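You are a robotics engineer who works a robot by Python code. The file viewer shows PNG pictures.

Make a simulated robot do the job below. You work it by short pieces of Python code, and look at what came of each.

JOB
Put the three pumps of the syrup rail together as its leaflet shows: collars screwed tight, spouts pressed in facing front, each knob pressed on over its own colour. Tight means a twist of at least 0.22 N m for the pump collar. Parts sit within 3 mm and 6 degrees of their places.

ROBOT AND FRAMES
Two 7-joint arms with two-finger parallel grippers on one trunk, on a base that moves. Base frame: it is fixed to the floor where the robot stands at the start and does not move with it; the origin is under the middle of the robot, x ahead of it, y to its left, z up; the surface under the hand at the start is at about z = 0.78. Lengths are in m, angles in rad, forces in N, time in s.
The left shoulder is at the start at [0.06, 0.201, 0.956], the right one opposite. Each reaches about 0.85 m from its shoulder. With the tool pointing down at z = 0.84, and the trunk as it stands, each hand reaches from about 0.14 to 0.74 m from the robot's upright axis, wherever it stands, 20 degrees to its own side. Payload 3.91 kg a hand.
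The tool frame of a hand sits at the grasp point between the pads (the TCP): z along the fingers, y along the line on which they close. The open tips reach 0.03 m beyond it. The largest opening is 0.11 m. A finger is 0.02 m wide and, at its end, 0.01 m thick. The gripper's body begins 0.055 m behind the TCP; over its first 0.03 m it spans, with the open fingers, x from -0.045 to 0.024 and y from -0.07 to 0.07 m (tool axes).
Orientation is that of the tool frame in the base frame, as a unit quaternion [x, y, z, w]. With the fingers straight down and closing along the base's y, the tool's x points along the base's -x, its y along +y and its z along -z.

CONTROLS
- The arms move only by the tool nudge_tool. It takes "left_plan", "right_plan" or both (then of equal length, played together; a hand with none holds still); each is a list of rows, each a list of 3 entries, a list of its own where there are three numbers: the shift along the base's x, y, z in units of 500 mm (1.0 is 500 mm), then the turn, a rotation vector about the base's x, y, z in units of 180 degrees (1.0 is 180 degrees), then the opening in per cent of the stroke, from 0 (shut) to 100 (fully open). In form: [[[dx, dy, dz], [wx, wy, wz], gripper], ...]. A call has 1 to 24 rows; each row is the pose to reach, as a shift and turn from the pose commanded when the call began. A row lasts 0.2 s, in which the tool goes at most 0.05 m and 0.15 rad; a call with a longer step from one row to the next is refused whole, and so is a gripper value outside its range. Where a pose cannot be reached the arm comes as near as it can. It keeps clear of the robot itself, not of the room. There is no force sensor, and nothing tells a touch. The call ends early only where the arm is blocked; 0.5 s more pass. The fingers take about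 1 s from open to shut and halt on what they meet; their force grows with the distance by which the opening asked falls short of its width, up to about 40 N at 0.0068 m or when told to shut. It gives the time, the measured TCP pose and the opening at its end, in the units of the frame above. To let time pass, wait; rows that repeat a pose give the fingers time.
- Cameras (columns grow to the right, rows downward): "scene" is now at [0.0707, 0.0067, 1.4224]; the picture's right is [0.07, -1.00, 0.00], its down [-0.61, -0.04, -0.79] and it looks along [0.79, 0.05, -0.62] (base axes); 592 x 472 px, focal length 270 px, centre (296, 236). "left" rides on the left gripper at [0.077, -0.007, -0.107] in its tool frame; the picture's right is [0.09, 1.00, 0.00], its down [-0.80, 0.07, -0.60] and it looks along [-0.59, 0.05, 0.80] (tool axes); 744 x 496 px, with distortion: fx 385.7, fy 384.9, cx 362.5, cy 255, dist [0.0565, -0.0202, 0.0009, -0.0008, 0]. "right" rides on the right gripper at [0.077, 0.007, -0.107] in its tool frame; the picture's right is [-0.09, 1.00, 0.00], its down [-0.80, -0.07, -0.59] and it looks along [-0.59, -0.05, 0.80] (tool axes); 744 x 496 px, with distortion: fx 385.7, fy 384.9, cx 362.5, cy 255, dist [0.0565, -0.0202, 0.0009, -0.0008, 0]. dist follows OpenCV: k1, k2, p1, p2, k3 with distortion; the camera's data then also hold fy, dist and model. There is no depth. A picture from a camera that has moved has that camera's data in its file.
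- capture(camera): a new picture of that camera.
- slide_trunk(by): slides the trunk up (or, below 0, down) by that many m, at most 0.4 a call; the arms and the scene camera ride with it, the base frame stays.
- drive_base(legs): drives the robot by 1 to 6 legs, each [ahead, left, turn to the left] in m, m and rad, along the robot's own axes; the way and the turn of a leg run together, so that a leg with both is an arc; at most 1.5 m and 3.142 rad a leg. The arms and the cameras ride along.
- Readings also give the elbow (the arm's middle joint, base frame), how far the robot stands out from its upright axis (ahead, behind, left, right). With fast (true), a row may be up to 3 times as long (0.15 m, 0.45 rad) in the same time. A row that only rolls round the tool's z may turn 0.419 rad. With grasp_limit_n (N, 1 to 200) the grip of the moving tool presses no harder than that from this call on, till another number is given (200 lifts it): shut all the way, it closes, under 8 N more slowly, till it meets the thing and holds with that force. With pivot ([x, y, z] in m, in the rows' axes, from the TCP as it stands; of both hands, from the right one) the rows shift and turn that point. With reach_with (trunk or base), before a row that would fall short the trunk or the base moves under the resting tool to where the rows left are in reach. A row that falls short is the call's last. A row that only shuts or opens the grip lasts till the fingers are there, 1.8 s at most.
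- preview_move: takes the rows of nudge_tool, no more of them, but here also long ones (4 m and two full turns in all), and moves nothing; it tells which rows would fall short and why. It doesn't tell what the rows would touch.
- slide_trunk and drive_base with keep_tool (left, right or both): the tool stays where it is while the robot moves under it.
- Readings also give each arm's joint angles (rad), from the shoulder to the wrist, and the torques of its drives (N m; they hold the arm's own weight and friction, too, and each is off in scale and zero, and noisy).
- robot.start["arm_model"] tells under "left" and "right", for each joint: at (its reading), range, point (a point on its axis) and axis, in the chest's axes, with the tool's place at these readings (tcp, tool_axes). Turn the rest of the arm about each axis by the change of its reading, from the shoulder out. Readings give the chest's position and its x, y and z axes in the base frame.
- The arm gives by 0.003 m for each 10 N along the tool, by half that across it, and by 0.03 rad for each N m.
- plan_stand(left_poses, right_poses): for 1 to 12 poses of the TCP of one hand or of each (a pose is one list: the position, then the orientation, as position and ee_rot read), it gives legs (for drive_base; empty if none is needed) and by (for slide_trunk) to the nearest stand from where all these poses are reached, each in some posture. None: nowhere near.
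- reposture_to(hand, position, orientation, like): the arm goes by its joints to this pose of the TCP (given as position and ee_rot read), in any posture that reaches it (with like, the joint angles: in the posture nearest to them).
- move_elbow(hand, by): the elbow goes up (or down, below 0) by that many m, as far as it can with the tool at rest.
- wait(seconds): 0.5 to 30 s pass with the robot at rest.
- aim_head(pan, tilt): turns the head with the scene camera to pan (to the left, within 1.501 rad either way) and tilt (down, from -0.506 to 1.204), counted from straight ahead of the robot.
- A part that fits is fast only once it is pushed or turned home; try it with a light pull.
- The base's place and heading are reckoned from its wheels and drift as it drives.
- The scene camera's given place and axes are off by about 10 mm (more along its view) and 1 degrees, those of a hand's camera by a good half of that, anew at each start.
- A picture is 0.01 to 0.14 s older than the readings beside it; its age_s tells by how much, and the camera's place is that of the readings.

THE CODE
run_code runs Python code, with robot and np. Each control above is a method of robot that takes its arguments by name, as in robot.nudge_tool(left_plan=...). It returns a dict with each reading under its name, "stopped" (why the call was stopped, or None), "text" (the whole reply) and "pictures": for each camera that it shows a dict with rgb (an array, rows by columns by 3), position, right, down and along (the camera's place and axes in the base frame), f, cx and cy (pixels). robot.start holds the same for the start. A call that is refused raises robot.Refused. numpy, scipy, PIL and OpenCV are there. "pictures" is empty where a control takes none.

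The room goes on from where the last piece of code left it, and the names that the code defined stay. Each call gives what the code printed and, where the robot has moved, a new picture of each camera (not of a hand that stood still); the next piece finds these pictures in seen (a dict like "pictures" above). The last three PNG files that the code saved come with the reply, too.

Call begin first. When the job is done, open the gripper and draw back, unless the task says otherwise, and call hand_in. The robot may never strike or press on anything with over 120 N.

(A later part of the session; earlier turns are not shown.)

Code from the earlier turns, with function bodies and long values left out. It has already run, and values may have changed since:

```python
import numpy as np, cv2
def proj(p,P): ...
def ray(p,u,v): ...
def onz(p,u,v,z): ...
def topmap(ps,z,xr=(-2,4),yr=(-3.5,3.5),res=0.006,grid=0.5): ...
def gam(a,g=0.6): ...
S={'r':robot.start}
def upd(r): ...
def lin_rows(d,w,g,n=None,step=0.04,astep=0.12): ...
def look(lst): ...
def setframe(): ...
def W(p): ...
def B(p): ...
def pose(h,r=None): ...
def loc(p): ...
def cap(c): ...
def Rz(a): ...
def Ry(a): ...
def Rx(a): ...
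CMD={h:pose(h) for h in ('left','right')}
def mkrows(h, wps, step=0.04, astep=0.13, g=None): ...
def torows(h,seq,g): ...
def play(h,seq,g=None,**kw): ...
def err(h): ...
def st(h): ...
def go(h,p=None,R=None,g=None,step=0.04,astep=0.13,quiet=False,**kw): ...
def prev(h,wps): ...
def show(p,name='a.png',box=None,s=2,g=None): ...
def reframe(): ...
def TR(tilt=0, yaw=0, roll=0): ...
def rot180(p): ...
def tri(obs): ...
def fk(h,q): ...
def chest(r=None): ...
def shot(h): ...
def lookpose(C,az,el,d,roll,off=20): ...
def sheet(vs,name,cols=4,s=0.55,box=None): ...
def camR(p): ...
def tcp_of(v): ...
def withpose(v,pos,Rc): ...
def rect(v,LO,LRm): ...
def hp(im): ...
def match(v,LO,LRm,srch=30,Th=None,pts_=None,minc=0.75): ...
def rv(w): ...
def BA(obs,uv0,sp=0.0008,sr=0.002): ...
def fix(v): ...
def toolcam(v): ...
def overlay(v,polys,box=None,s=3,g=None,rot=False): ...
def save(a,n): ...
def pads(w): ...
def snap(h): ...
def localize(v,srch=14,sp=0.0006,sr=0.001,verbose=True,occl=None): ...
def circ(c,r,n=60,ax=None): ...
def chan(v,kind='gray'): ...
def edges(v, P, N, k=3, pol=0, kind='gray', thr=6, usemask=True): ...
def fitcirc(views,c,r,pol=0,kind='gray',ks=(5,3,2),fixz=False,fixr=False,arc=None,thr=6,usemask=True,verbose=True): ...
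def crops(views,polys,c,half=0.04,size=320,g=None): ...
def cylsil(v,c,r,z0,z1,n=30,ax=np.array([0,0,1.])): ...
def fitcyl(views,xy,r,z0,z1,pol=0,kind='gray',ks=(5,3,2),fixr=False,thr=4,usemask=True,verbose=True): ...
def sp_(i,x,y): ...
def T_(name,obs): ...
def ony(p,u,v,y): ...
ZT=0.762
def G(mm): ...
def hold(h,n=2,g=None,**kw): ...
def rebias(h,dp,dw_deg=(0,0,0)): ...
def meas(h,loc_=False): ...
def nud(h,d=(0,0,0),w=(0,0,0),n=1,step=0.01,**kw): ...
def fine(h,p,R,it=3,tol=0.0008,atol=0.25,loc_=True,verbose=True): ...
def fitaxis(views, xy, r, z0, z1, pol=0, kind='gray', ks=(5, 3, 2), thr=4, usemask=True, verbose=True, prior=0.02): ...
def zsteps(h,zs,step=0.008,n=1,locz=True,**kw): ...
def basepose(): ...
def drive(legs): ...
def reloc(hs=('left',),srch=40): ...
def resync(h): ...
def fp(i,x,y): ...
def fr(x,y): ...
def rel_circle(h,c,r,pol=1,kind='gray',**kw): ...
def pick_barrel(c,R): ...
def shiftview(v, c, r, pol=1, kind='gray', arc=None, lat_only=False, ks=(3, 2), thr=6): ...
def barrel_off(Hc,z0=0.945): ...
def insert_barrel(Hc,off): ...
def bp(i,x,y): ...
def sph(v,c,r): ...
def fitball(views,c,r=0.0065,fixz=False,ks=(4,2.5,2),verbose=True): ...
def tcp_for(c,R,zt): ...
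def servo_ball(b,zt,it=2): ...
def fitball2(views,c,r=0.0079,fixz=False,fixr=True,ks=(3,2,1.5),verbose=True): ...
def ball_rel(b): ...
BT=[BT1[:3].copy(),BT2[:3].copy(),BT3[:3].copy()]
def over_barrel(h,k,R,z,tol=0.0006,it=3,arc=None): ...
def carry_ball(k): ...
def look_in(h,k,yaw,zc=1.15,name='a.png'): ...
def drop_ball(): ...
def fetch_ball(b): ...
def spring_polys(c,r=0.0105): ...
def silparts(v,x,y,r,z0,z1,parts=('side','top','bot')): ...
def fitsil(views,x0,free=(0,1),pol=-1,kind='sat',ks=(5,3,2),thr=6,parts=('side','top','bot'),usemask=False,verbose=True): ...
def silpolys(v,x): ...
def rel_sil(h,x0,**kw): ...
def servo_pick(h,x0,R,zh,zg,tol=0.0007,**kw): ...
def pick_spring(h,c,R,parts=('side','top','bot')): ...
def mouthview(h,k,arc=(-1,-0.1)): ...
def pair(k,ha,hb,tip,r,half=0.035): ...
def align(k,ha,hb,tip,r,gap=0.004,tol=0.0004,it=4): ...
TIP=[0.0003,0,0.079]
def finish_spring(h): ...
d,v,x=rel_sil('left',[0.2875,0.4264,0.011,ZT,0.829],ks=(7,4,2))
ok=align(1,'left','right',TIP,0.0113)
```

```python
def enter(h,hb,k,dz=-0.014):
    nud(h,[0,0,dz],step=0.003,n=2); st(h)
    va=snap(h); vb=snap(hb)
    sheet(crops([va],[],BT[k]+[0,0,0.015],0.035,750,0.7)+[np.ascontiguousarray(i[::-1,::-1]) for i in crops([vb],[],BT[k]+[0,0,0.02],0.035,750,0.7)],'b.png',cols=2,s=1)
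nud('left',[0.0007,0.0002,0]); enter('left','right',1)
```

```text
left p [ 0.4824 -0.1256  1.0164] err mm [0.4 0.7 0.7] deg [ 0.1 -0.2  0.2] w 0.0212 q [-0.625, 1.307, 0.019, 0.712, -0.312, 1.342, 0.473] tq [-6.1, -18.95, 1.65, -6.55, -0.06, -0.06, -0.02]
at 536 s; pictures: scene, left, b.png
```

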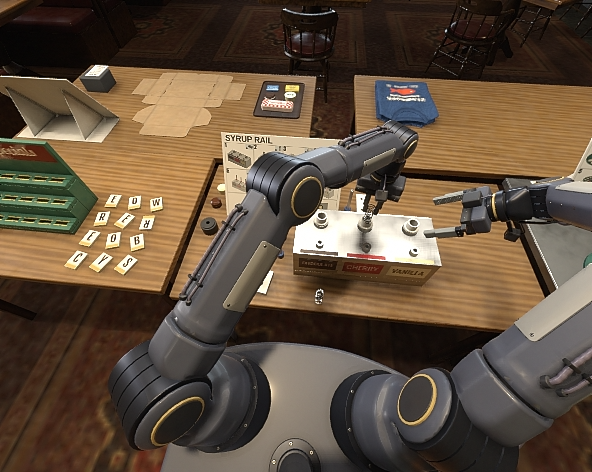

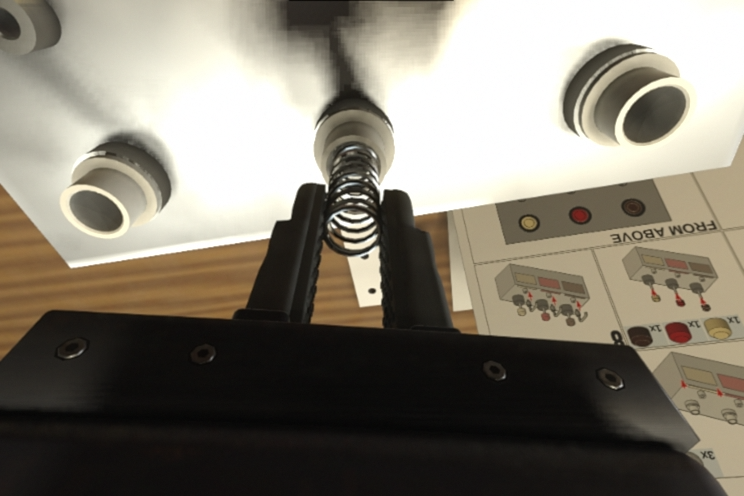

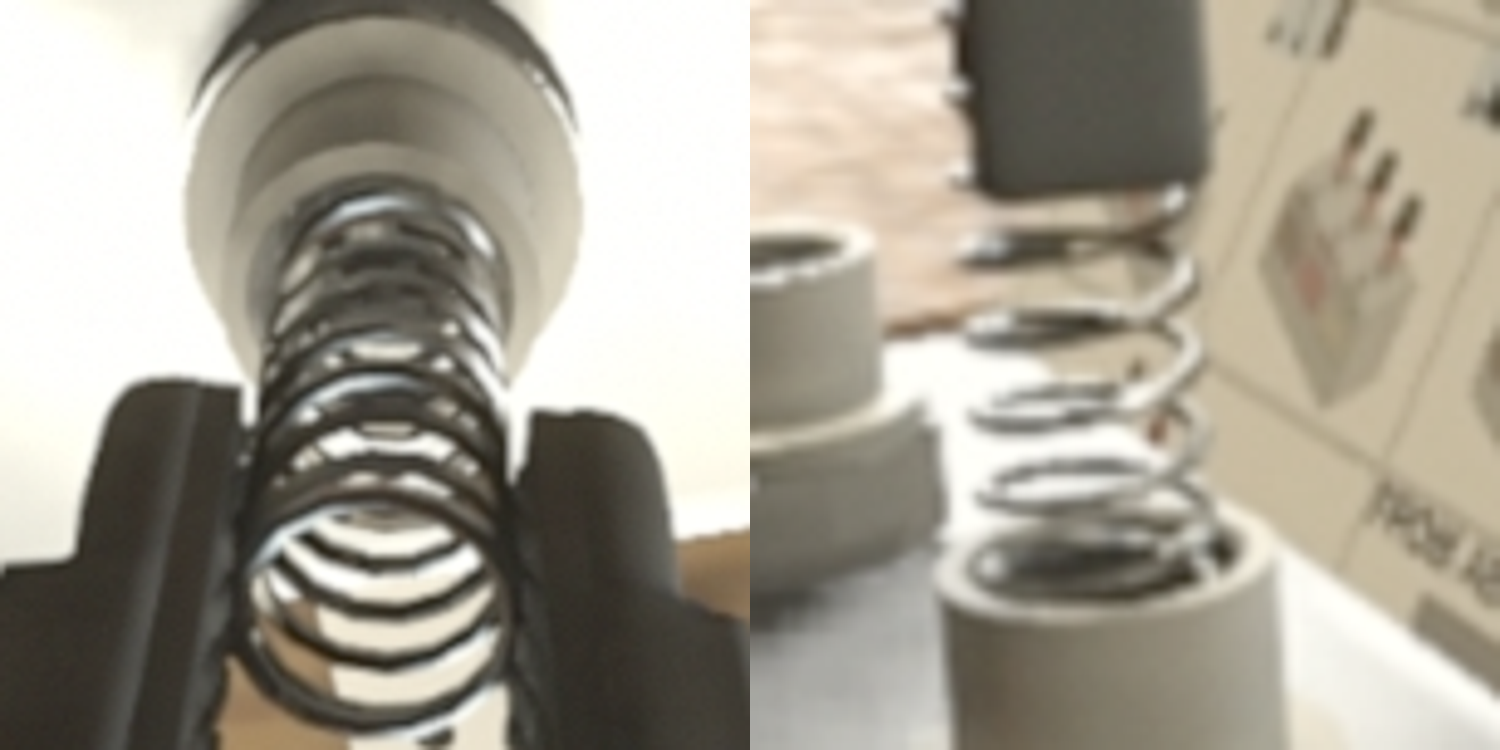

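```python
nud('left',[0.0004,0,0]); finish_spring('left')
go('left',[0.45,0.05,1.10],TR(0,0,-20),g=100); go('left',[0.42,0.3,1.12],TR(0,0,-30))
go('right',[0.46,-0.22,1.08],TR(15,45),g=G(40))
v=look_in('right',1,30)
go('right',[0.33,-0.05,1.06],TR(0,0,0)); 
prev('right',[([0.288,-0.005,1.0],TR(0)),([0.288,-0.005,0.84],TR(0))])
go('right',[0.288,-0.005,1.0],TR(0)); go('right',[0.288,-0.005,0.885],TR(0),step=0.02); hold('right',3)
d,v,x=rel_sil('right',[0.288,-0.005,0.011,ZT,0.829],ks=(7,4,2))
save(overlay(v,silpolys(v,x),(200,40,520,330),3,0.8),'c.png')
```

```text
left p [ 0.4823 -0.1263  0.9794] err mm [-0.  -0.1 -0.1] deg [ 0.1 -0.2  0.2] w 0.0212 q [-0.609, 1.349, 0.012, 0.744, -0.316, 1.267, 0.478] tq [-5.98, -18.15, 1.61, -6.86, -0.02, -0.14, 0.01]
left p [0.4513 0.0498 1.0999] err mm [ 1.3 -0.2 -0.1] deg [-0.1 -0.2  0.4] w 0.1095 q [-0.443, 0.777, 0.005, 1.297, -0.337, 1.236, 0.236] tq [-5.65, -13.59, 1.93, -6.65, -0.06, 0.06, 0.04]
left p [0.4197 0.2999 1.1202] err mm [-0.3 -0.1  0.2] deg [-0.1 -0.1  0.1] w 0.1095 q [-0.014, 0.424, -0.04, 1.515, -0.354, 1.21, -0.421] tq [-4.65, -10.87, 2.52, -6.07, -0.08, -0.11, 0.05]
right p [ 0.4585 -0.2194  1.08  ] err mm [-1.5  0.6  0. ] deg [ 0.1  0.  -0.2] w 0.0911 q [-0.264, 0.517, -0.471, 1.578, 0.117, 0.89, -1.005] tq [-7.17, -9.19, 0.73, -4.48, 0.09, -0.09, 0.01]
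right p [ 0.5312 -0.1086  1.0405] err mm [-2.1 -1.4  1. ] deg [-0.1 -0.1 -0.1] w 0.0639 q [-0.414, 1.141, -0.586, 0.812, 0.082, 1.532, -0.422] tq [-8.63, -15.08, -0.39, -4.88, -0.05, 0.4, -0.06]
right p [ 0.3272 -0.0479  1.063 ] err mm [-2.8  2.1  3. ] deg [-0.2 -0.4  0.1] w 0.0403 q [-1.052, 0.627, -0.798, 1.897, 0.126, 0.894, 0.251] tq [-4.36, -6.69, -0.24, -4.1, 0.04, 0.13, -0.07]
every row is in reach
right p [ 0.2857 -0.0033  1.0016] err mm [-2.3  1.7  1.6] deg [-0.3 -0.3 -0. ] w 0.0403 q [-1.105, 0.761, -0.7, 2.018, 0.239, 0.689, 0.318] tq [-4.02, -8.17, -0.33, -3.03, 0.05, -0.02, -0.03]
right p [ 0.2853 -0.0045  0.885 ] err mm [-2.7  0.5  0. ] deg [-0.3 -0.3  0.1] w 0.0403 q [-0.866, 1.035, -0.49, 2.021, 0.34, 0.353, 0.227] tq [-5.45, -10.89, -0.53, -1.58, -0.02, 0.09, -0.05]
  rel mm [ 1.4 -3.4] tcp z 0.8849 xy [ 0.2875 -0.0076]
at 555 s; pictures: scene, right, left, b.png, a.png, c.png
```

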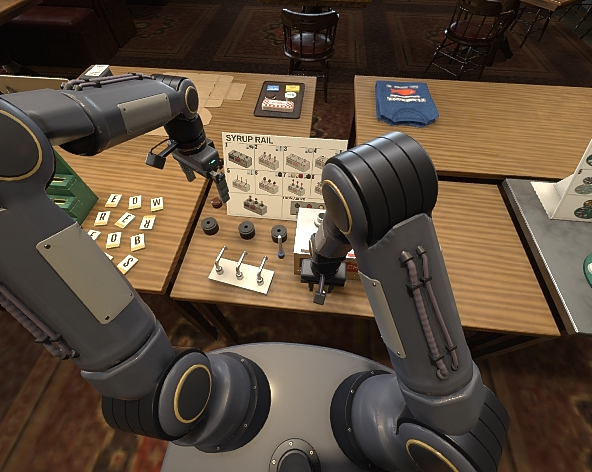

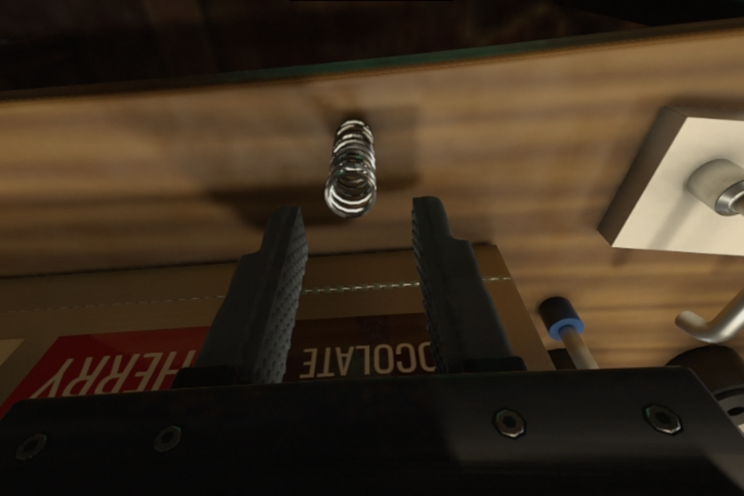

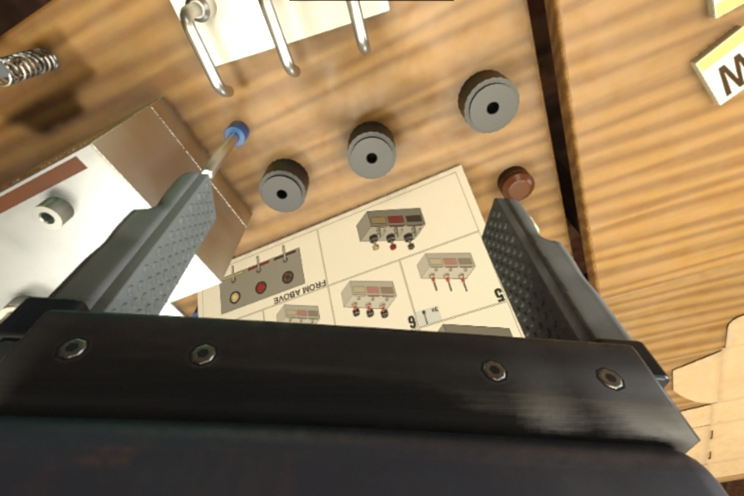

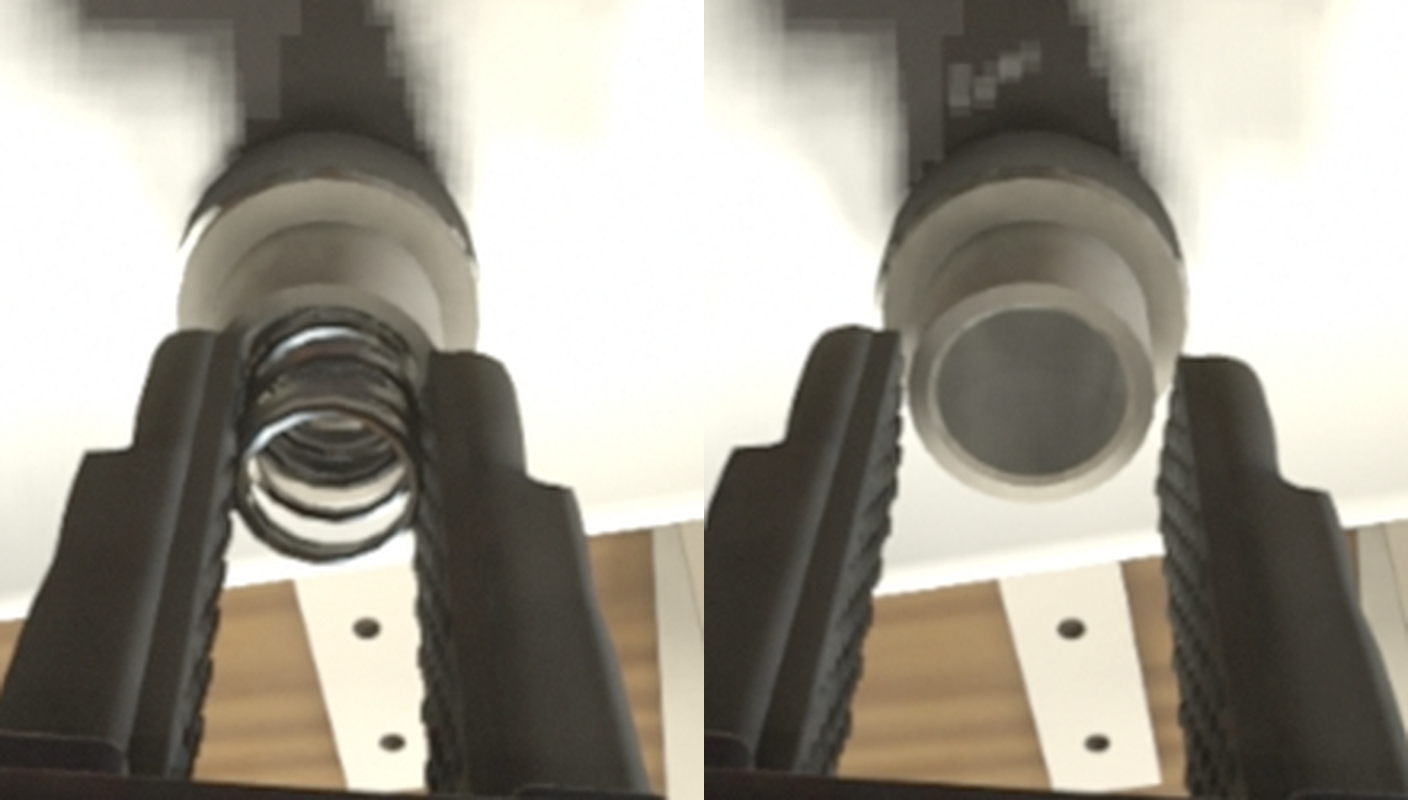

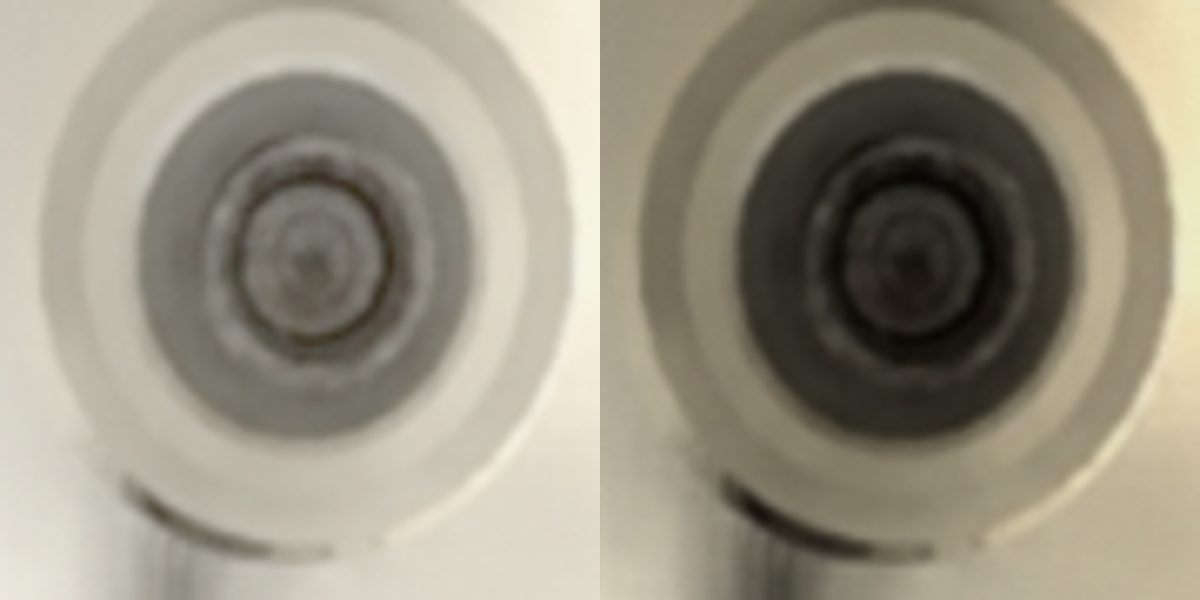

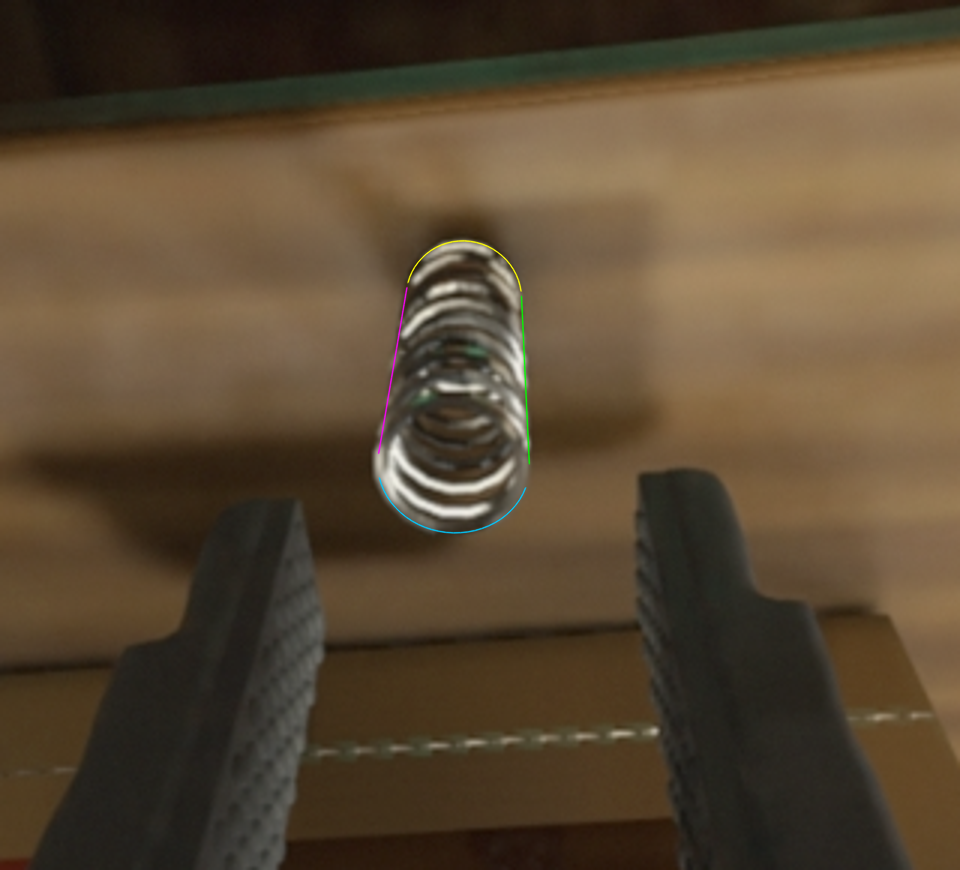

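```python
rebias('right',[-0.0018,0.0005,0.0008])
pick_spring('right',x,TR(0))
assert 0.021<S['r']['right_grip_width']<0.0235
go('right',[0.288,-0.007,1.07],TR(0),step=0.03)
go('right',[0.42,-0.22,1.08],TR(0,0,15),step=0.03); go('right',[BT[2][0],BT[2][1],1.07],TR(0,0,15),step=0.03)
go('left',[0.42,0.05,1.09],TR(30,-60)); go('left',[0.44,-0.10,1.045],TR(47,-70))
go('right',[BT[2][0],BT[2][1],1.037],None,step=0.015); hold('right')
ok=align(2,'right','left',TIP,0.0113); print(ok)
```

```text
right p [ 0.2877 -0.0065  0.8799] err mm [ 0.2  1.1 -0.1] deg [-0.3 -0.3  0.1] w 0.0403 q [-0.845, 1.047, -0.482, 2.018, 0.34, 0.337, 0.216] tq [-5.77, -10.95, -0.41, -1.62, -0.02, -0.05, -0.02]
  rel mm [ 0.3 -0.8] tcp z 0.8799 xy [ 0.2876 -0.0082]
  rel mm [-0.9  0.2] tcp z 0.8393 xy [ 0.2862 -0.0076]
  rel mm [ 0.6 -0.3] tcp z 0.8406 xy [ 0.2873 -0.0072]
right p [ 0.2869 -0.0075  0.8402] err mm [-0.1  0.6 -0.3] deg [-0.1 -0.1  0.1] w 0.0215 q [-0.768, 1.148, -0.424, 1.988, 0.353, 0.244, 0.199] tq [-5.95, -11.58, -0.3, -1.15, 0.0, 0.05, 0.01]
right p [ 0.2872 -0.0095  0.8708] err mm [ 0.2 -1.3  0.3] deg [-0.1 -0.1  0.1] w 0.0215 q [-0.82, 1.063, -0.468, 2.016, 0.337, 0.316, 0.213] tq [-5.93, -11.13, -0.54, -1.38, -0.07, 0.15, 0.01]
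right p [ 0.2878 -0.0064  1.0694] err mm [-0.2  0.6 -0.6] deg [-0.1 -0.1  0.1] w 0.0215 q [-1.21, 0.62, -0.796, 1.944, 0.147, 0.908, 0.38] tq [-3.39, -6.33, -0.25, -4.18, 0.05, -0.05, -0.06]
right p [ 0.4211 -0.2187  1.0785] err mm [ 1.1  1.3 -1.5] deg [-0.  -0.3  0.2] w 0.0215 q [-0.555, 0.6, -0.78, 1.597, 0.068, 1.044, -0.415] tq [-6.84, -8.41, -0.37, -4.81, -0.05, 0.13, -0.01]
right p [ 0.4873 -0.2603  1.0691] err mm [ 1.3  0.1 -0.9] deg [-0.  0. -0.] w 0.0215 q [-0.333, 0.757, -0.71, 1.29, 0.134, 1.152, -0.517] tq [-8.17, -11.88, -0.85, -4.52, -0.05, -0.03, 0.01]
left p [0.4189 0.0485 1.0919] err mm [-1.1 -1.5  1.9] deg [ 0.1  0.2 -0.2] w 0.1095 q [-0.124, 0.527, 0.264, 1.78, -0.199, 0.583, -0.613] tq [-4.54, -10.99, 3.75, -6.01, 0.17, -0.65, 0.06]
left p [ 0.441  -0.101   1.0454] err mm [ 1.  -1.   0.4] deg [-0.1  0.3  0.2] w 0.1095 q [-0.131, 0.904, 0.452, 1.646, -0.183, 0.239, -0.75] tq [-5.25, -14.49, 5.01, -4.72, 0.16, -0.78, 0.03]
right p [ 0.4872 -0.2604  1.0361] err mm [ 1.3 -0.1 -0.9] deg [-0.1 -0.  -0. ] w 0.0215 q [-0.307, 0.796, -0.689, 1.328, 0.147, 1.072, -0.524] tq [-8.65, -11.67, -0.54, -4.58, 0.01, 0.03, 0.04]
right n 8 mouth [ 0.4853 -0.2615] d [-0.6 -1.1] tcp [ 0.4884 -0.2594  1.0368]
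left n 0 mouth [ 0.4851 -0.2642] d [-0.9 -3.9] tcp [ 0.4396 -0.1007  1.0456]
own-camera offset mm [3.06 2.02] gap 10.7
right n 0 mouth [ 0.4836 -0.2606] d [-2.3 -0.3] tcp [ 0.4836 -0.2611  1.0302]
left n 0 mouth [ 0.485  -0.2642] d [-1.  -3.8] tcp [ 0.4395 -0.1007  1.0456]
own-camera offset mm [-0.21 -0.54] gap 4.1
right n 0 mouth [ 0.4836 -0.2605] d [-2.3 -0.1] tcp [ 0.4837 -0.261   1.0303]
left n 0 mouth [ 0.485  -0.2643] d [-1.  -3.9] tcp [ 0.4396 -0.1007  1.0456]
own-camera offset mm [-0.09 -0.65] gap 4.2
right n 0 mouth [ 0.4838 -0.2616] d [-2.2 -1.3] tcp [ 0.4836 -0.2616  1.0303]
left n 0 mouth [ 0.4849 -0.2642] d [-1.  -3.9] tcp [ 0.4396 -0.1007  1.0456]
own-camera offset mm [-0.23  0.02] gap 4.2
True
at 578 s; pictures: scene, right, left, b.png, a.png
```

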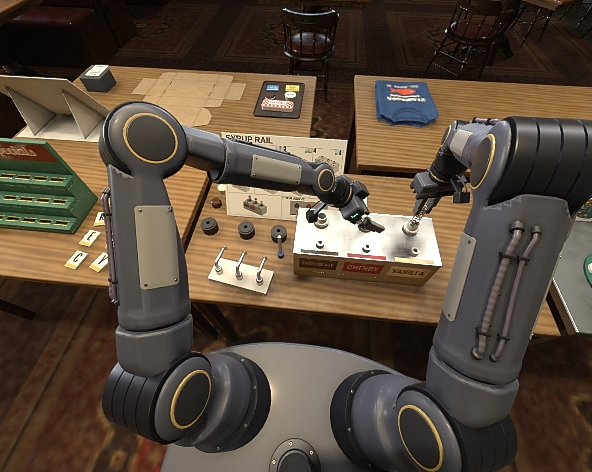

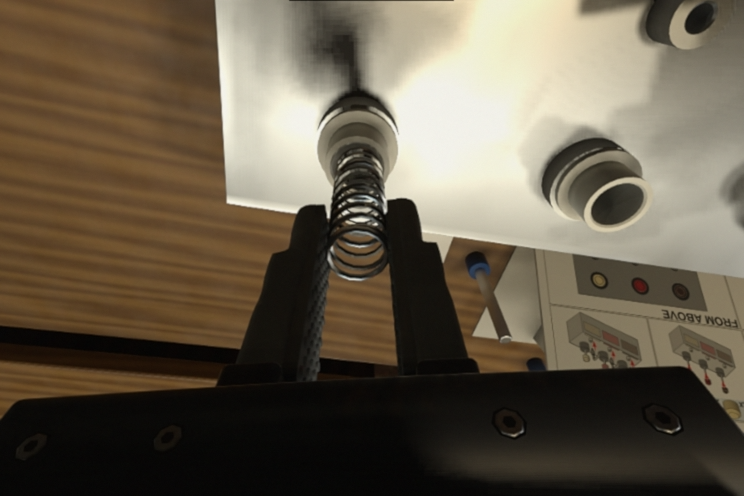

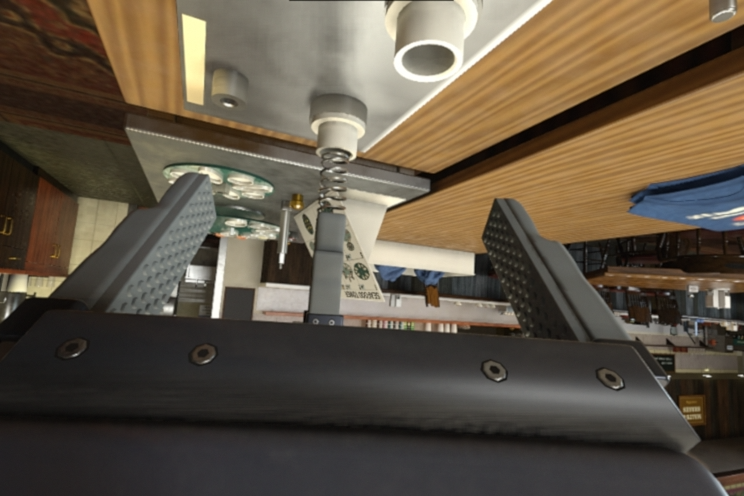

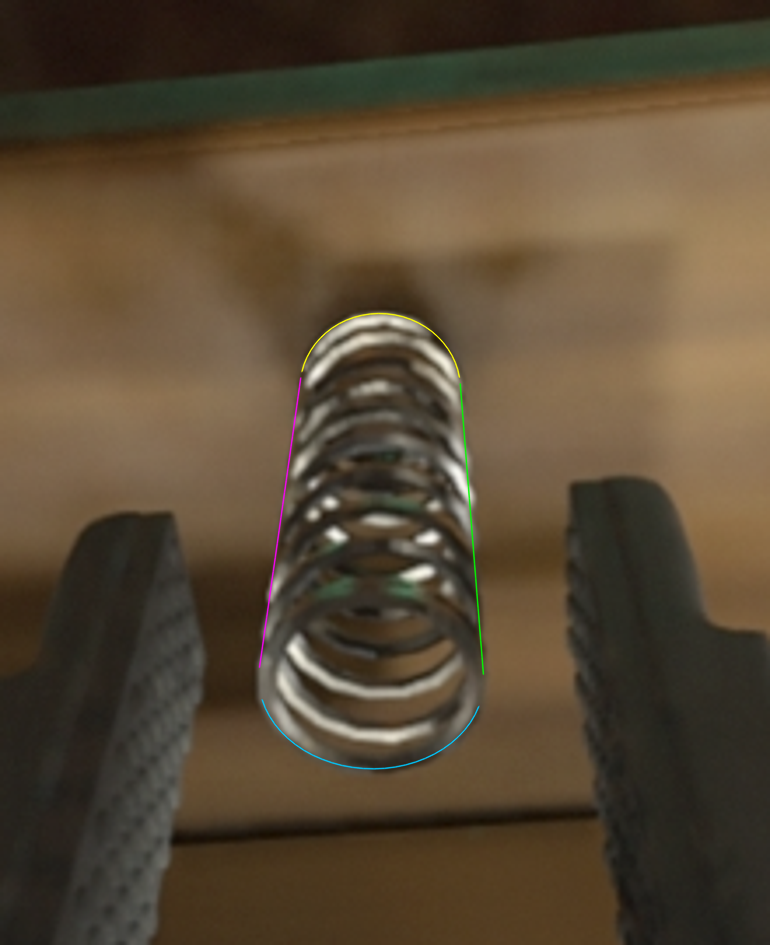

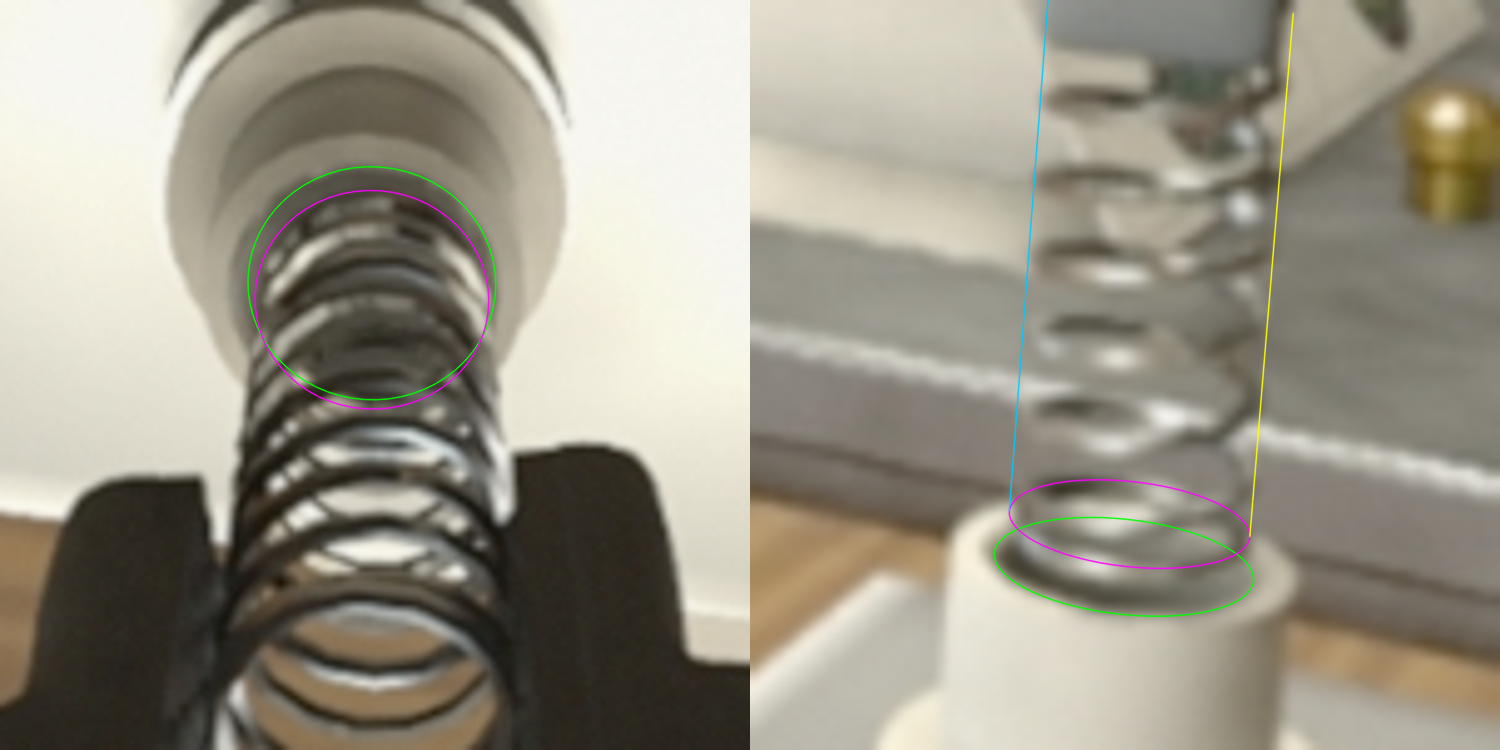

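```python
enter('right','left',2)
```

```text
right p [ 0.4838 -0.2602  1.016 ] err mm [ 0.2  0.8 -0.3] deg [-0.1 -0.  -0. ] w 0.0209 q [-0.291, 0.817, -0.677, 1.361, 0.154, 1.014, -0.529] tq [-8.47, -11.86, -0.39, -4.61, 0.1, 0.12, 0.0]
at 579 s; pictures: scene, right, b.png
```

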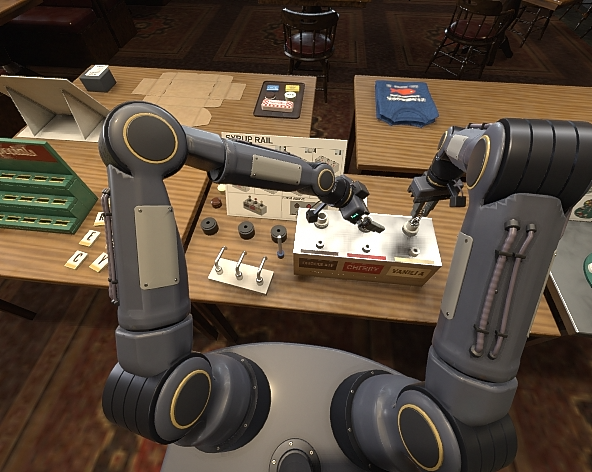

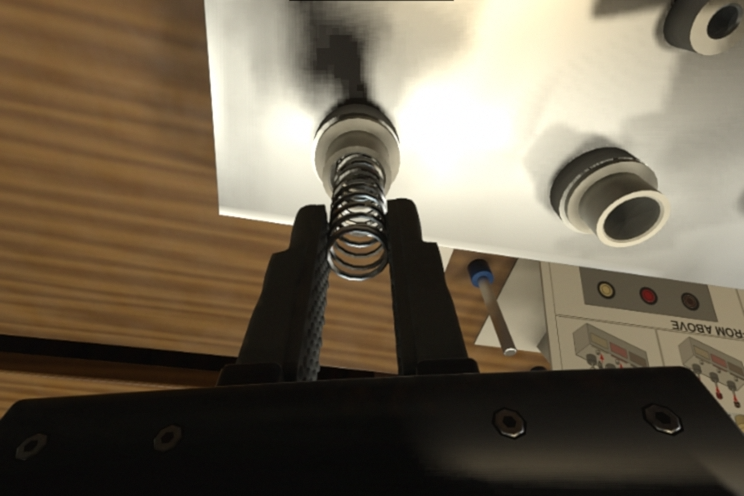

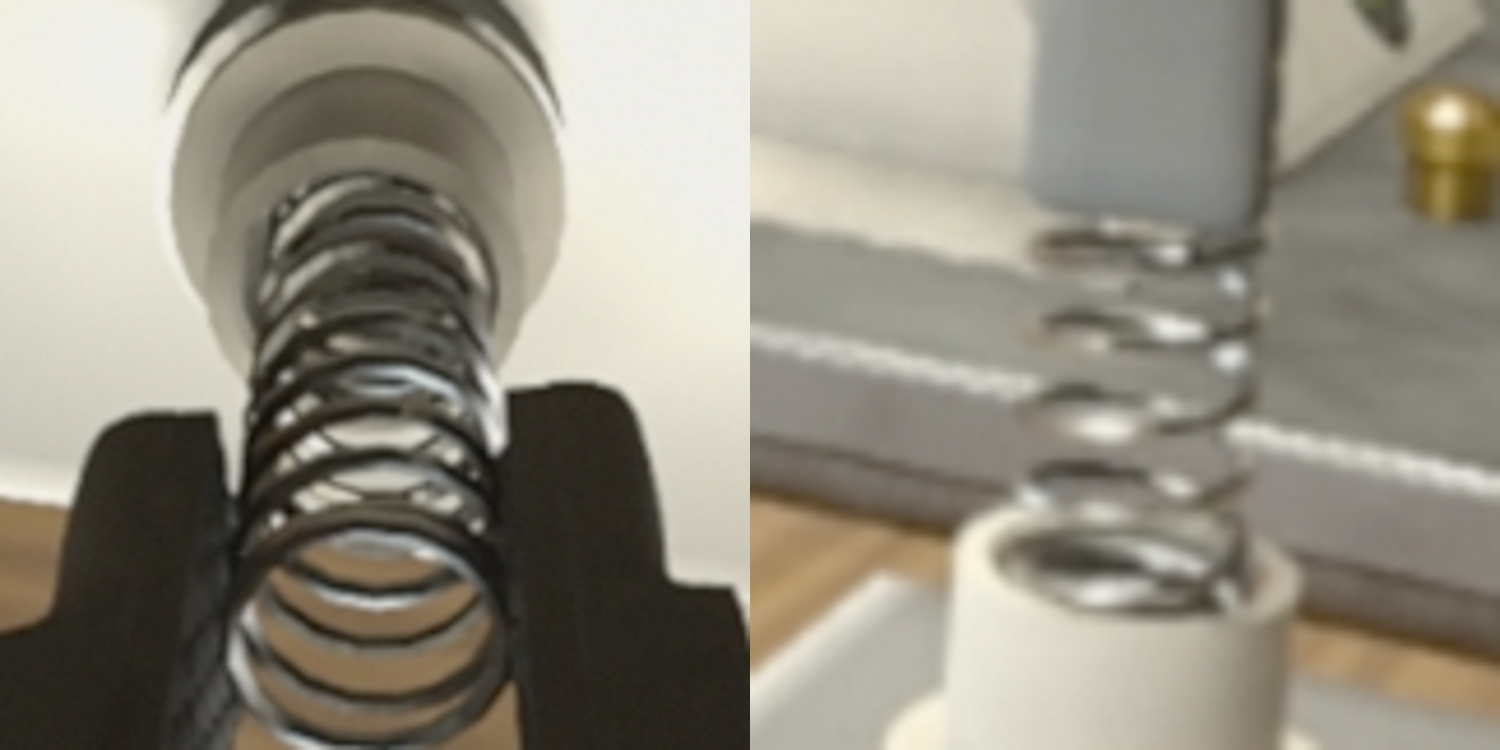

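```python
finish_spring('right')
go('left',[0.42,0.05,1.09],TR(30,-60)); go('left',[0.42,0.14,1.06],TR(0,0,-20),g=G(30))
v=look_in('right',2,20)
go('left',[0.434,0.135,0.96],TR(0,0,-60),step=0.02); hold('left'); pa1=localize(snap('left'))
go('left',[0.434,0.135,0.935],TR(0,0,0),step=0.02); hold('left',3); pa2=localize(snap('left'))
xh=fitsil([pa1,pa2],[0.434,0.135,0.0115,ZT,0.782],free=(0,1,2),parts=('side','bot'))
xt=fitcirc([pa1,pa2],[xh[0],xh[1],0.8825],0.0045,pol=0,ks=(3,2),usemask=False)
ims=[]
for v in (pa1,pa2): ims+=crops([v],silpolys(v,xh)+[circ(xt[:3],xt[3])]+[P for P,N in cylsil(v,[xh[0],xh[1],0],0.0055,0.785,0.88)],[xh[0],xh[1],0.83],0.04,800)
sheet(ims,'c.png',cols=2,s=1)
```

```text
right p [ 0.4841 -0.2605  0.9797] err mm [0.5 0.6 0.2] deg [-0.  -0.3  0.1] w 0.0209 q [-0.264, 0.878, -0.67, 1.382, 0.192, 0.934, -0.555] tq [-9.09, -12.66, -0.2, -3.7, 0.15, 0.23, 0.0]
left p [0.4193 0.0495 1.0906] err mm [-0.7 -0.5  0.6] deg [-0. -0.  0.] w 0.1095 q [-0.119, 0.525, 0.265, 1.787, -0.199, 0.574, -0.613] tq [-4.83, -10.83, 3.18, -5.88, 0.05, -0.44, 0.07]
left p [0.4204 0.1395 1.061 ] err mm [ 0.4 -0.5  1. ] deg [ 0.  -0.2 -0.3] w 0.0863 q [-0.37, 0.632, -0.124, 1.592, -0.314, 1.031, 0.086] tq [-4.36, -12.56, 2.05, -6.19, 0.06, 0.11, -0.06]
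right p [ 0.5379 -0.2506  1.0382] err mm [-0.7  0.2 -1.3] deg [-0.2 -0.1  0.1] w 0.0319 q [-0.185, 1.093, -0.66, 0.761, 0.11, 1.55, -0.518] tq [-10.29, -15.83, -0.83, -4.72, -0.14, 0.25, -0.06]
left p [0.4325 0.1348 0.9595] err mm [-1.5 -0.2 -0.5] deg [ 0.1 -0.1  0.2] w 0.029 q [-0.206, 0.836, 0.005, 1.6, -0.478, 0.836, -0.494] tq [-5.84, -14.46, 2.2, -4.85, -0.12, -0.12, 0.01]
loc n 11 d mm [0.34 0.66 0.13] deg [-0.02 -0.01  0.05] res 0.17
left p [0.4351 0.1352 0.9354] err mm [1.1 0.2 0.4] deg [ 0.2  0.  -0. ] w 0.029 q [-0.361, 0.909, -0.25, 1.595, -0.225, 0.735, 0.37] tq [-5.32, -13.9, 1.21, -5.06, -0.04, 0.07, -0.01]
few 2
sil [0.435  0.1334 0.0121 0.762  0.782 ] [(24, 0.04), (24, 0.15), (18, 1.12), (24, 0.08), (24, 0.34), (11, 1.12)]
c [0.4353 0.1335 0.8795] dia mm 9.44 [(67, 0.34), (67, 0.42)]
at 595 s; pictures: scene, right, left, b.png, a.png, c.png
```

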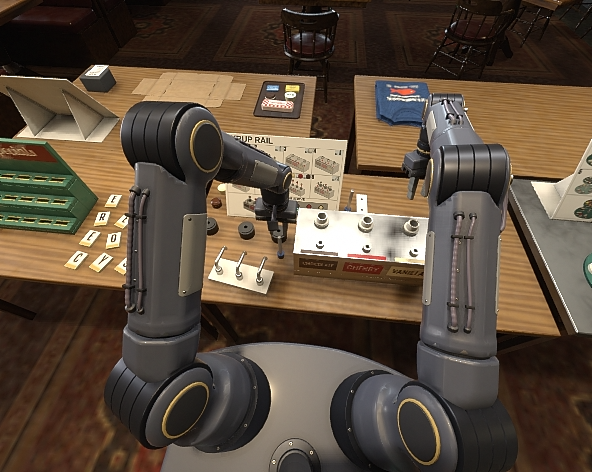

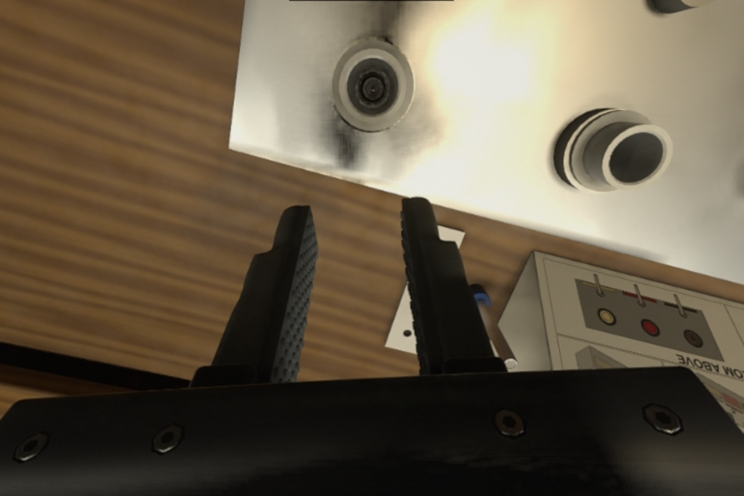

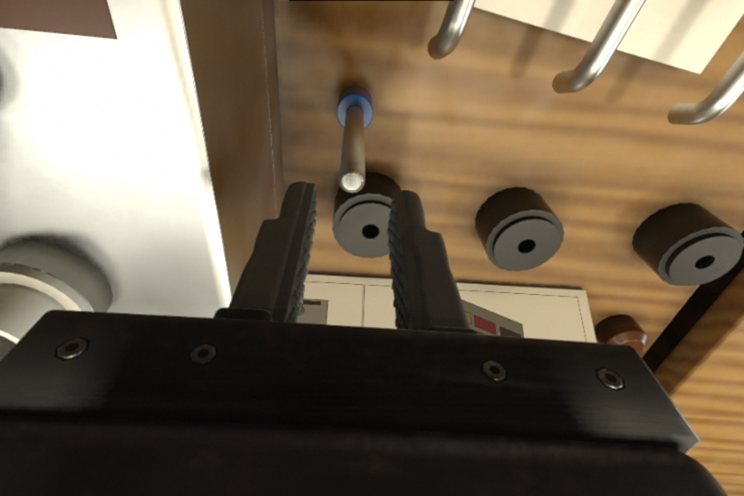

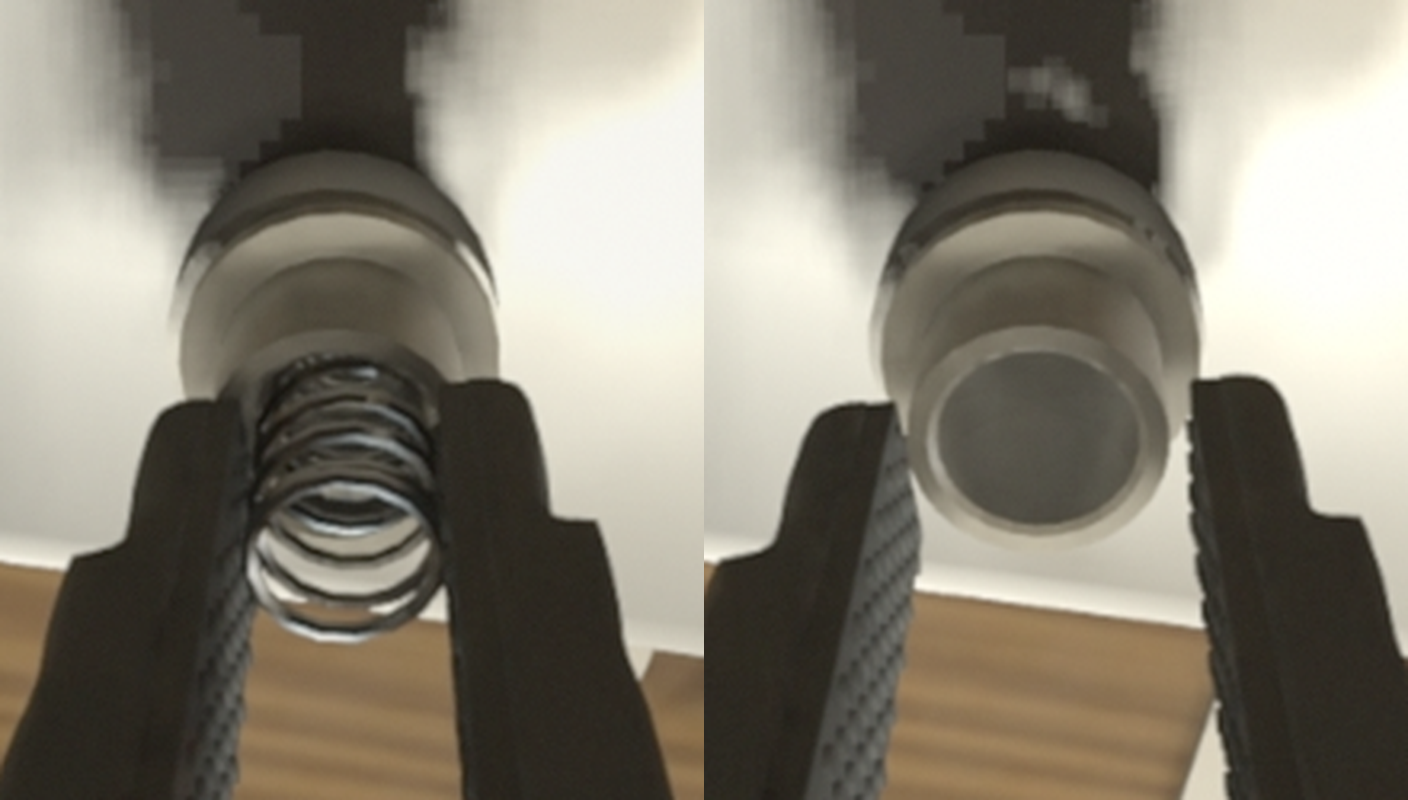

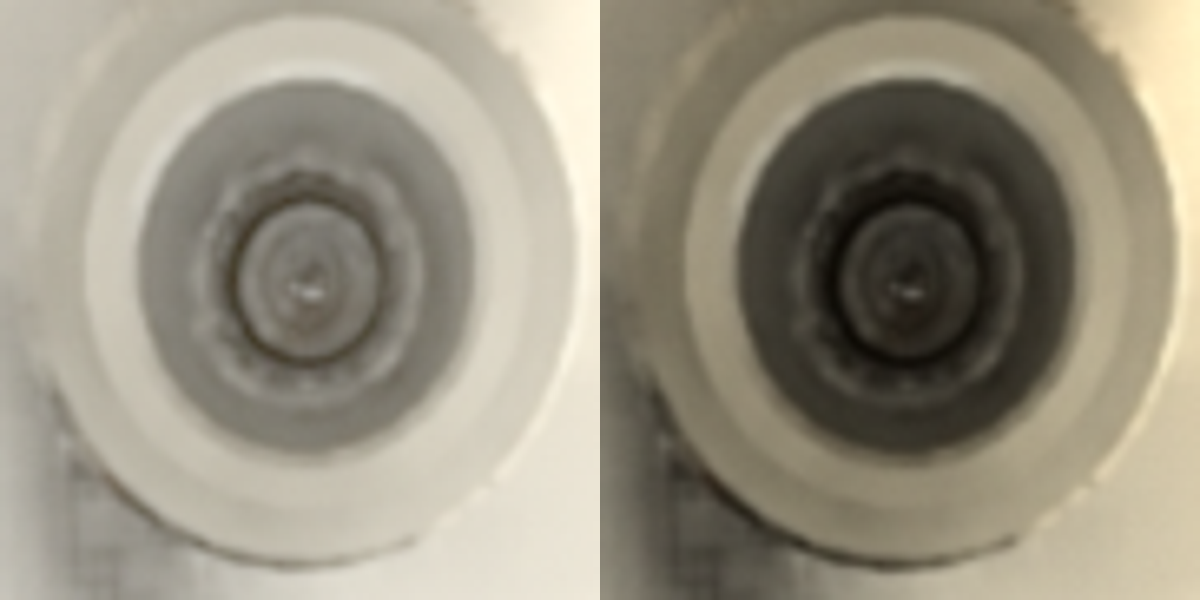

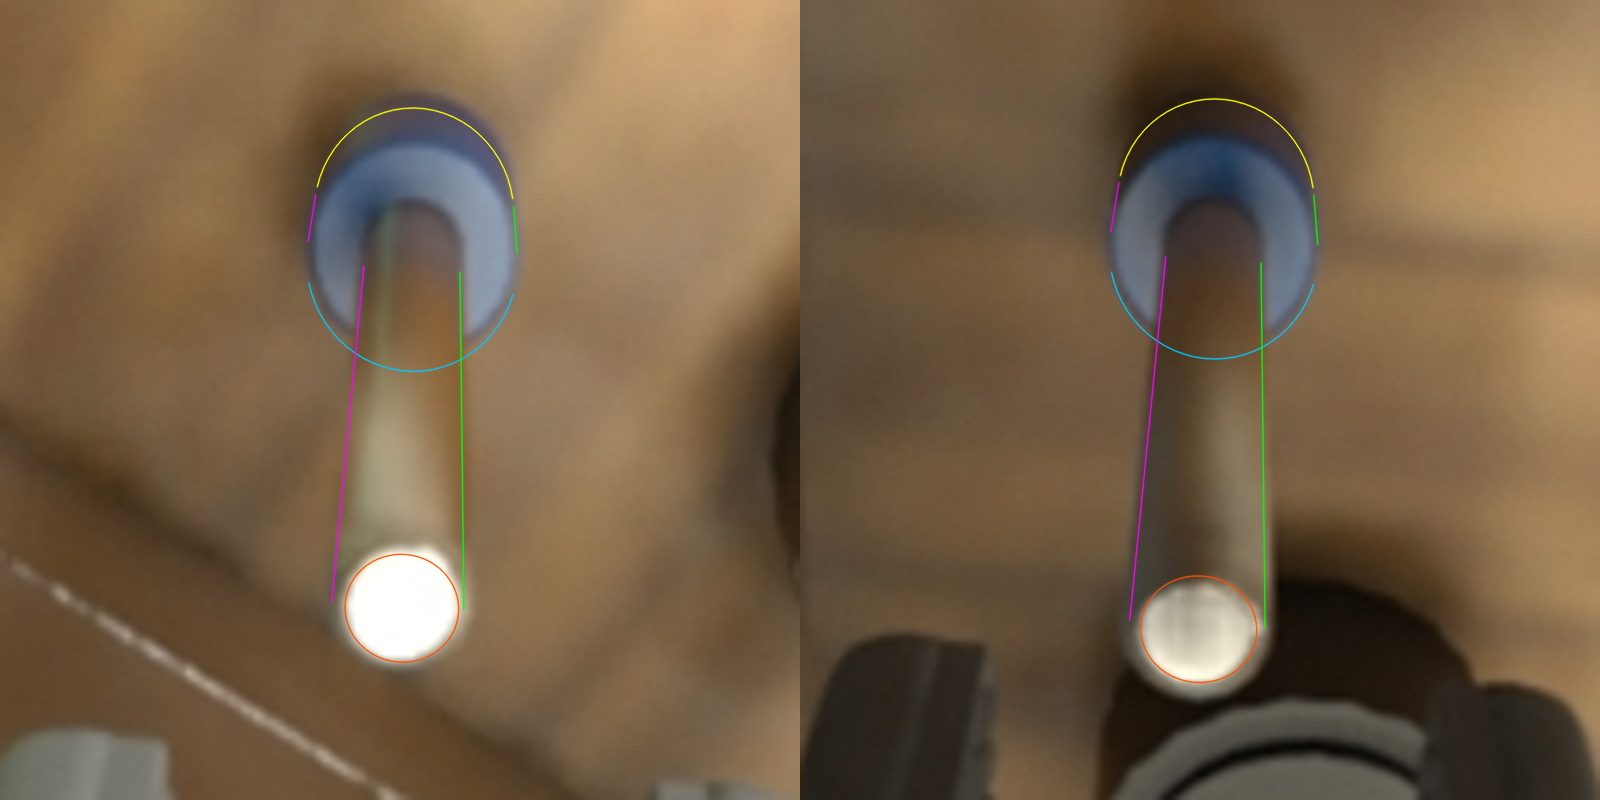

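```python
def pick_piston(h,c,R,zg=0.887):
    hold(h,1,g=G(30))
    v,x=servo_pick(h,[c[0],c[1],0.012,ZT,0.782],R,0.93,zg,parts=('side','top'))
    hold(h,1,g=G(18)); hold(h,3,g=0,grasp_limit_n=20); st(h); va=snap(h)
    nud(h,[0,0,0.03],step=0.008); st(h); vb=snap(h)
    sheet([gam(va['rgb'],0.8),gam(vb['rgb'],0.8)],'a.png',cols=2,s=3.2,box=(250,70,470,330))
pick_piston('left',xh,TR(0))
```

```text
left p [0.4348 0.1328 0.9295] err mm [-0.2 -0.5 -0.5] deg [ 0.2  0.  -0.1] w 0.029 q [-0.361, 0.922, -0.25, 1.593, -0.225, 0.724, 0.37] tq [-5.79, -14.31, 1.13, -4.71, 0.02, -0.07, 0.06]
  rel mm [-0.9  0.5] tcp z 0.9296 xy [0.4345 0.1346]
  rel mm [-0.4  0.3] tcp z 0.887 xy [0.4348 0.134 ]
left p [0.4331 0.1339 0.8875] err mm [-1.  -0.   0.1] deg [ 0.  -0.1 -0.1] w 0.011 q [-0.33, 1.012, -0.25, 1.588, -0.227, 0.632, 0.37] tq [-5.61, -14.6, 1.01, -4.43, -0.06, -0.07, -0.02]
left p [0.4347 0.1328 0.9185] err mm [ 0.6 -1.1  1.1] deg [ 0.  -0.1 -0.1] w 0.011 q [-0.353, 0.942, -0.25, 1.599, -0.225, 0.693, 0.368] tq [-5.5, -14.69, 1.09, -4.47, -0.02, 0.02, -0.03]
at 602 s; pictures: scene, left, b.png, a.png
```

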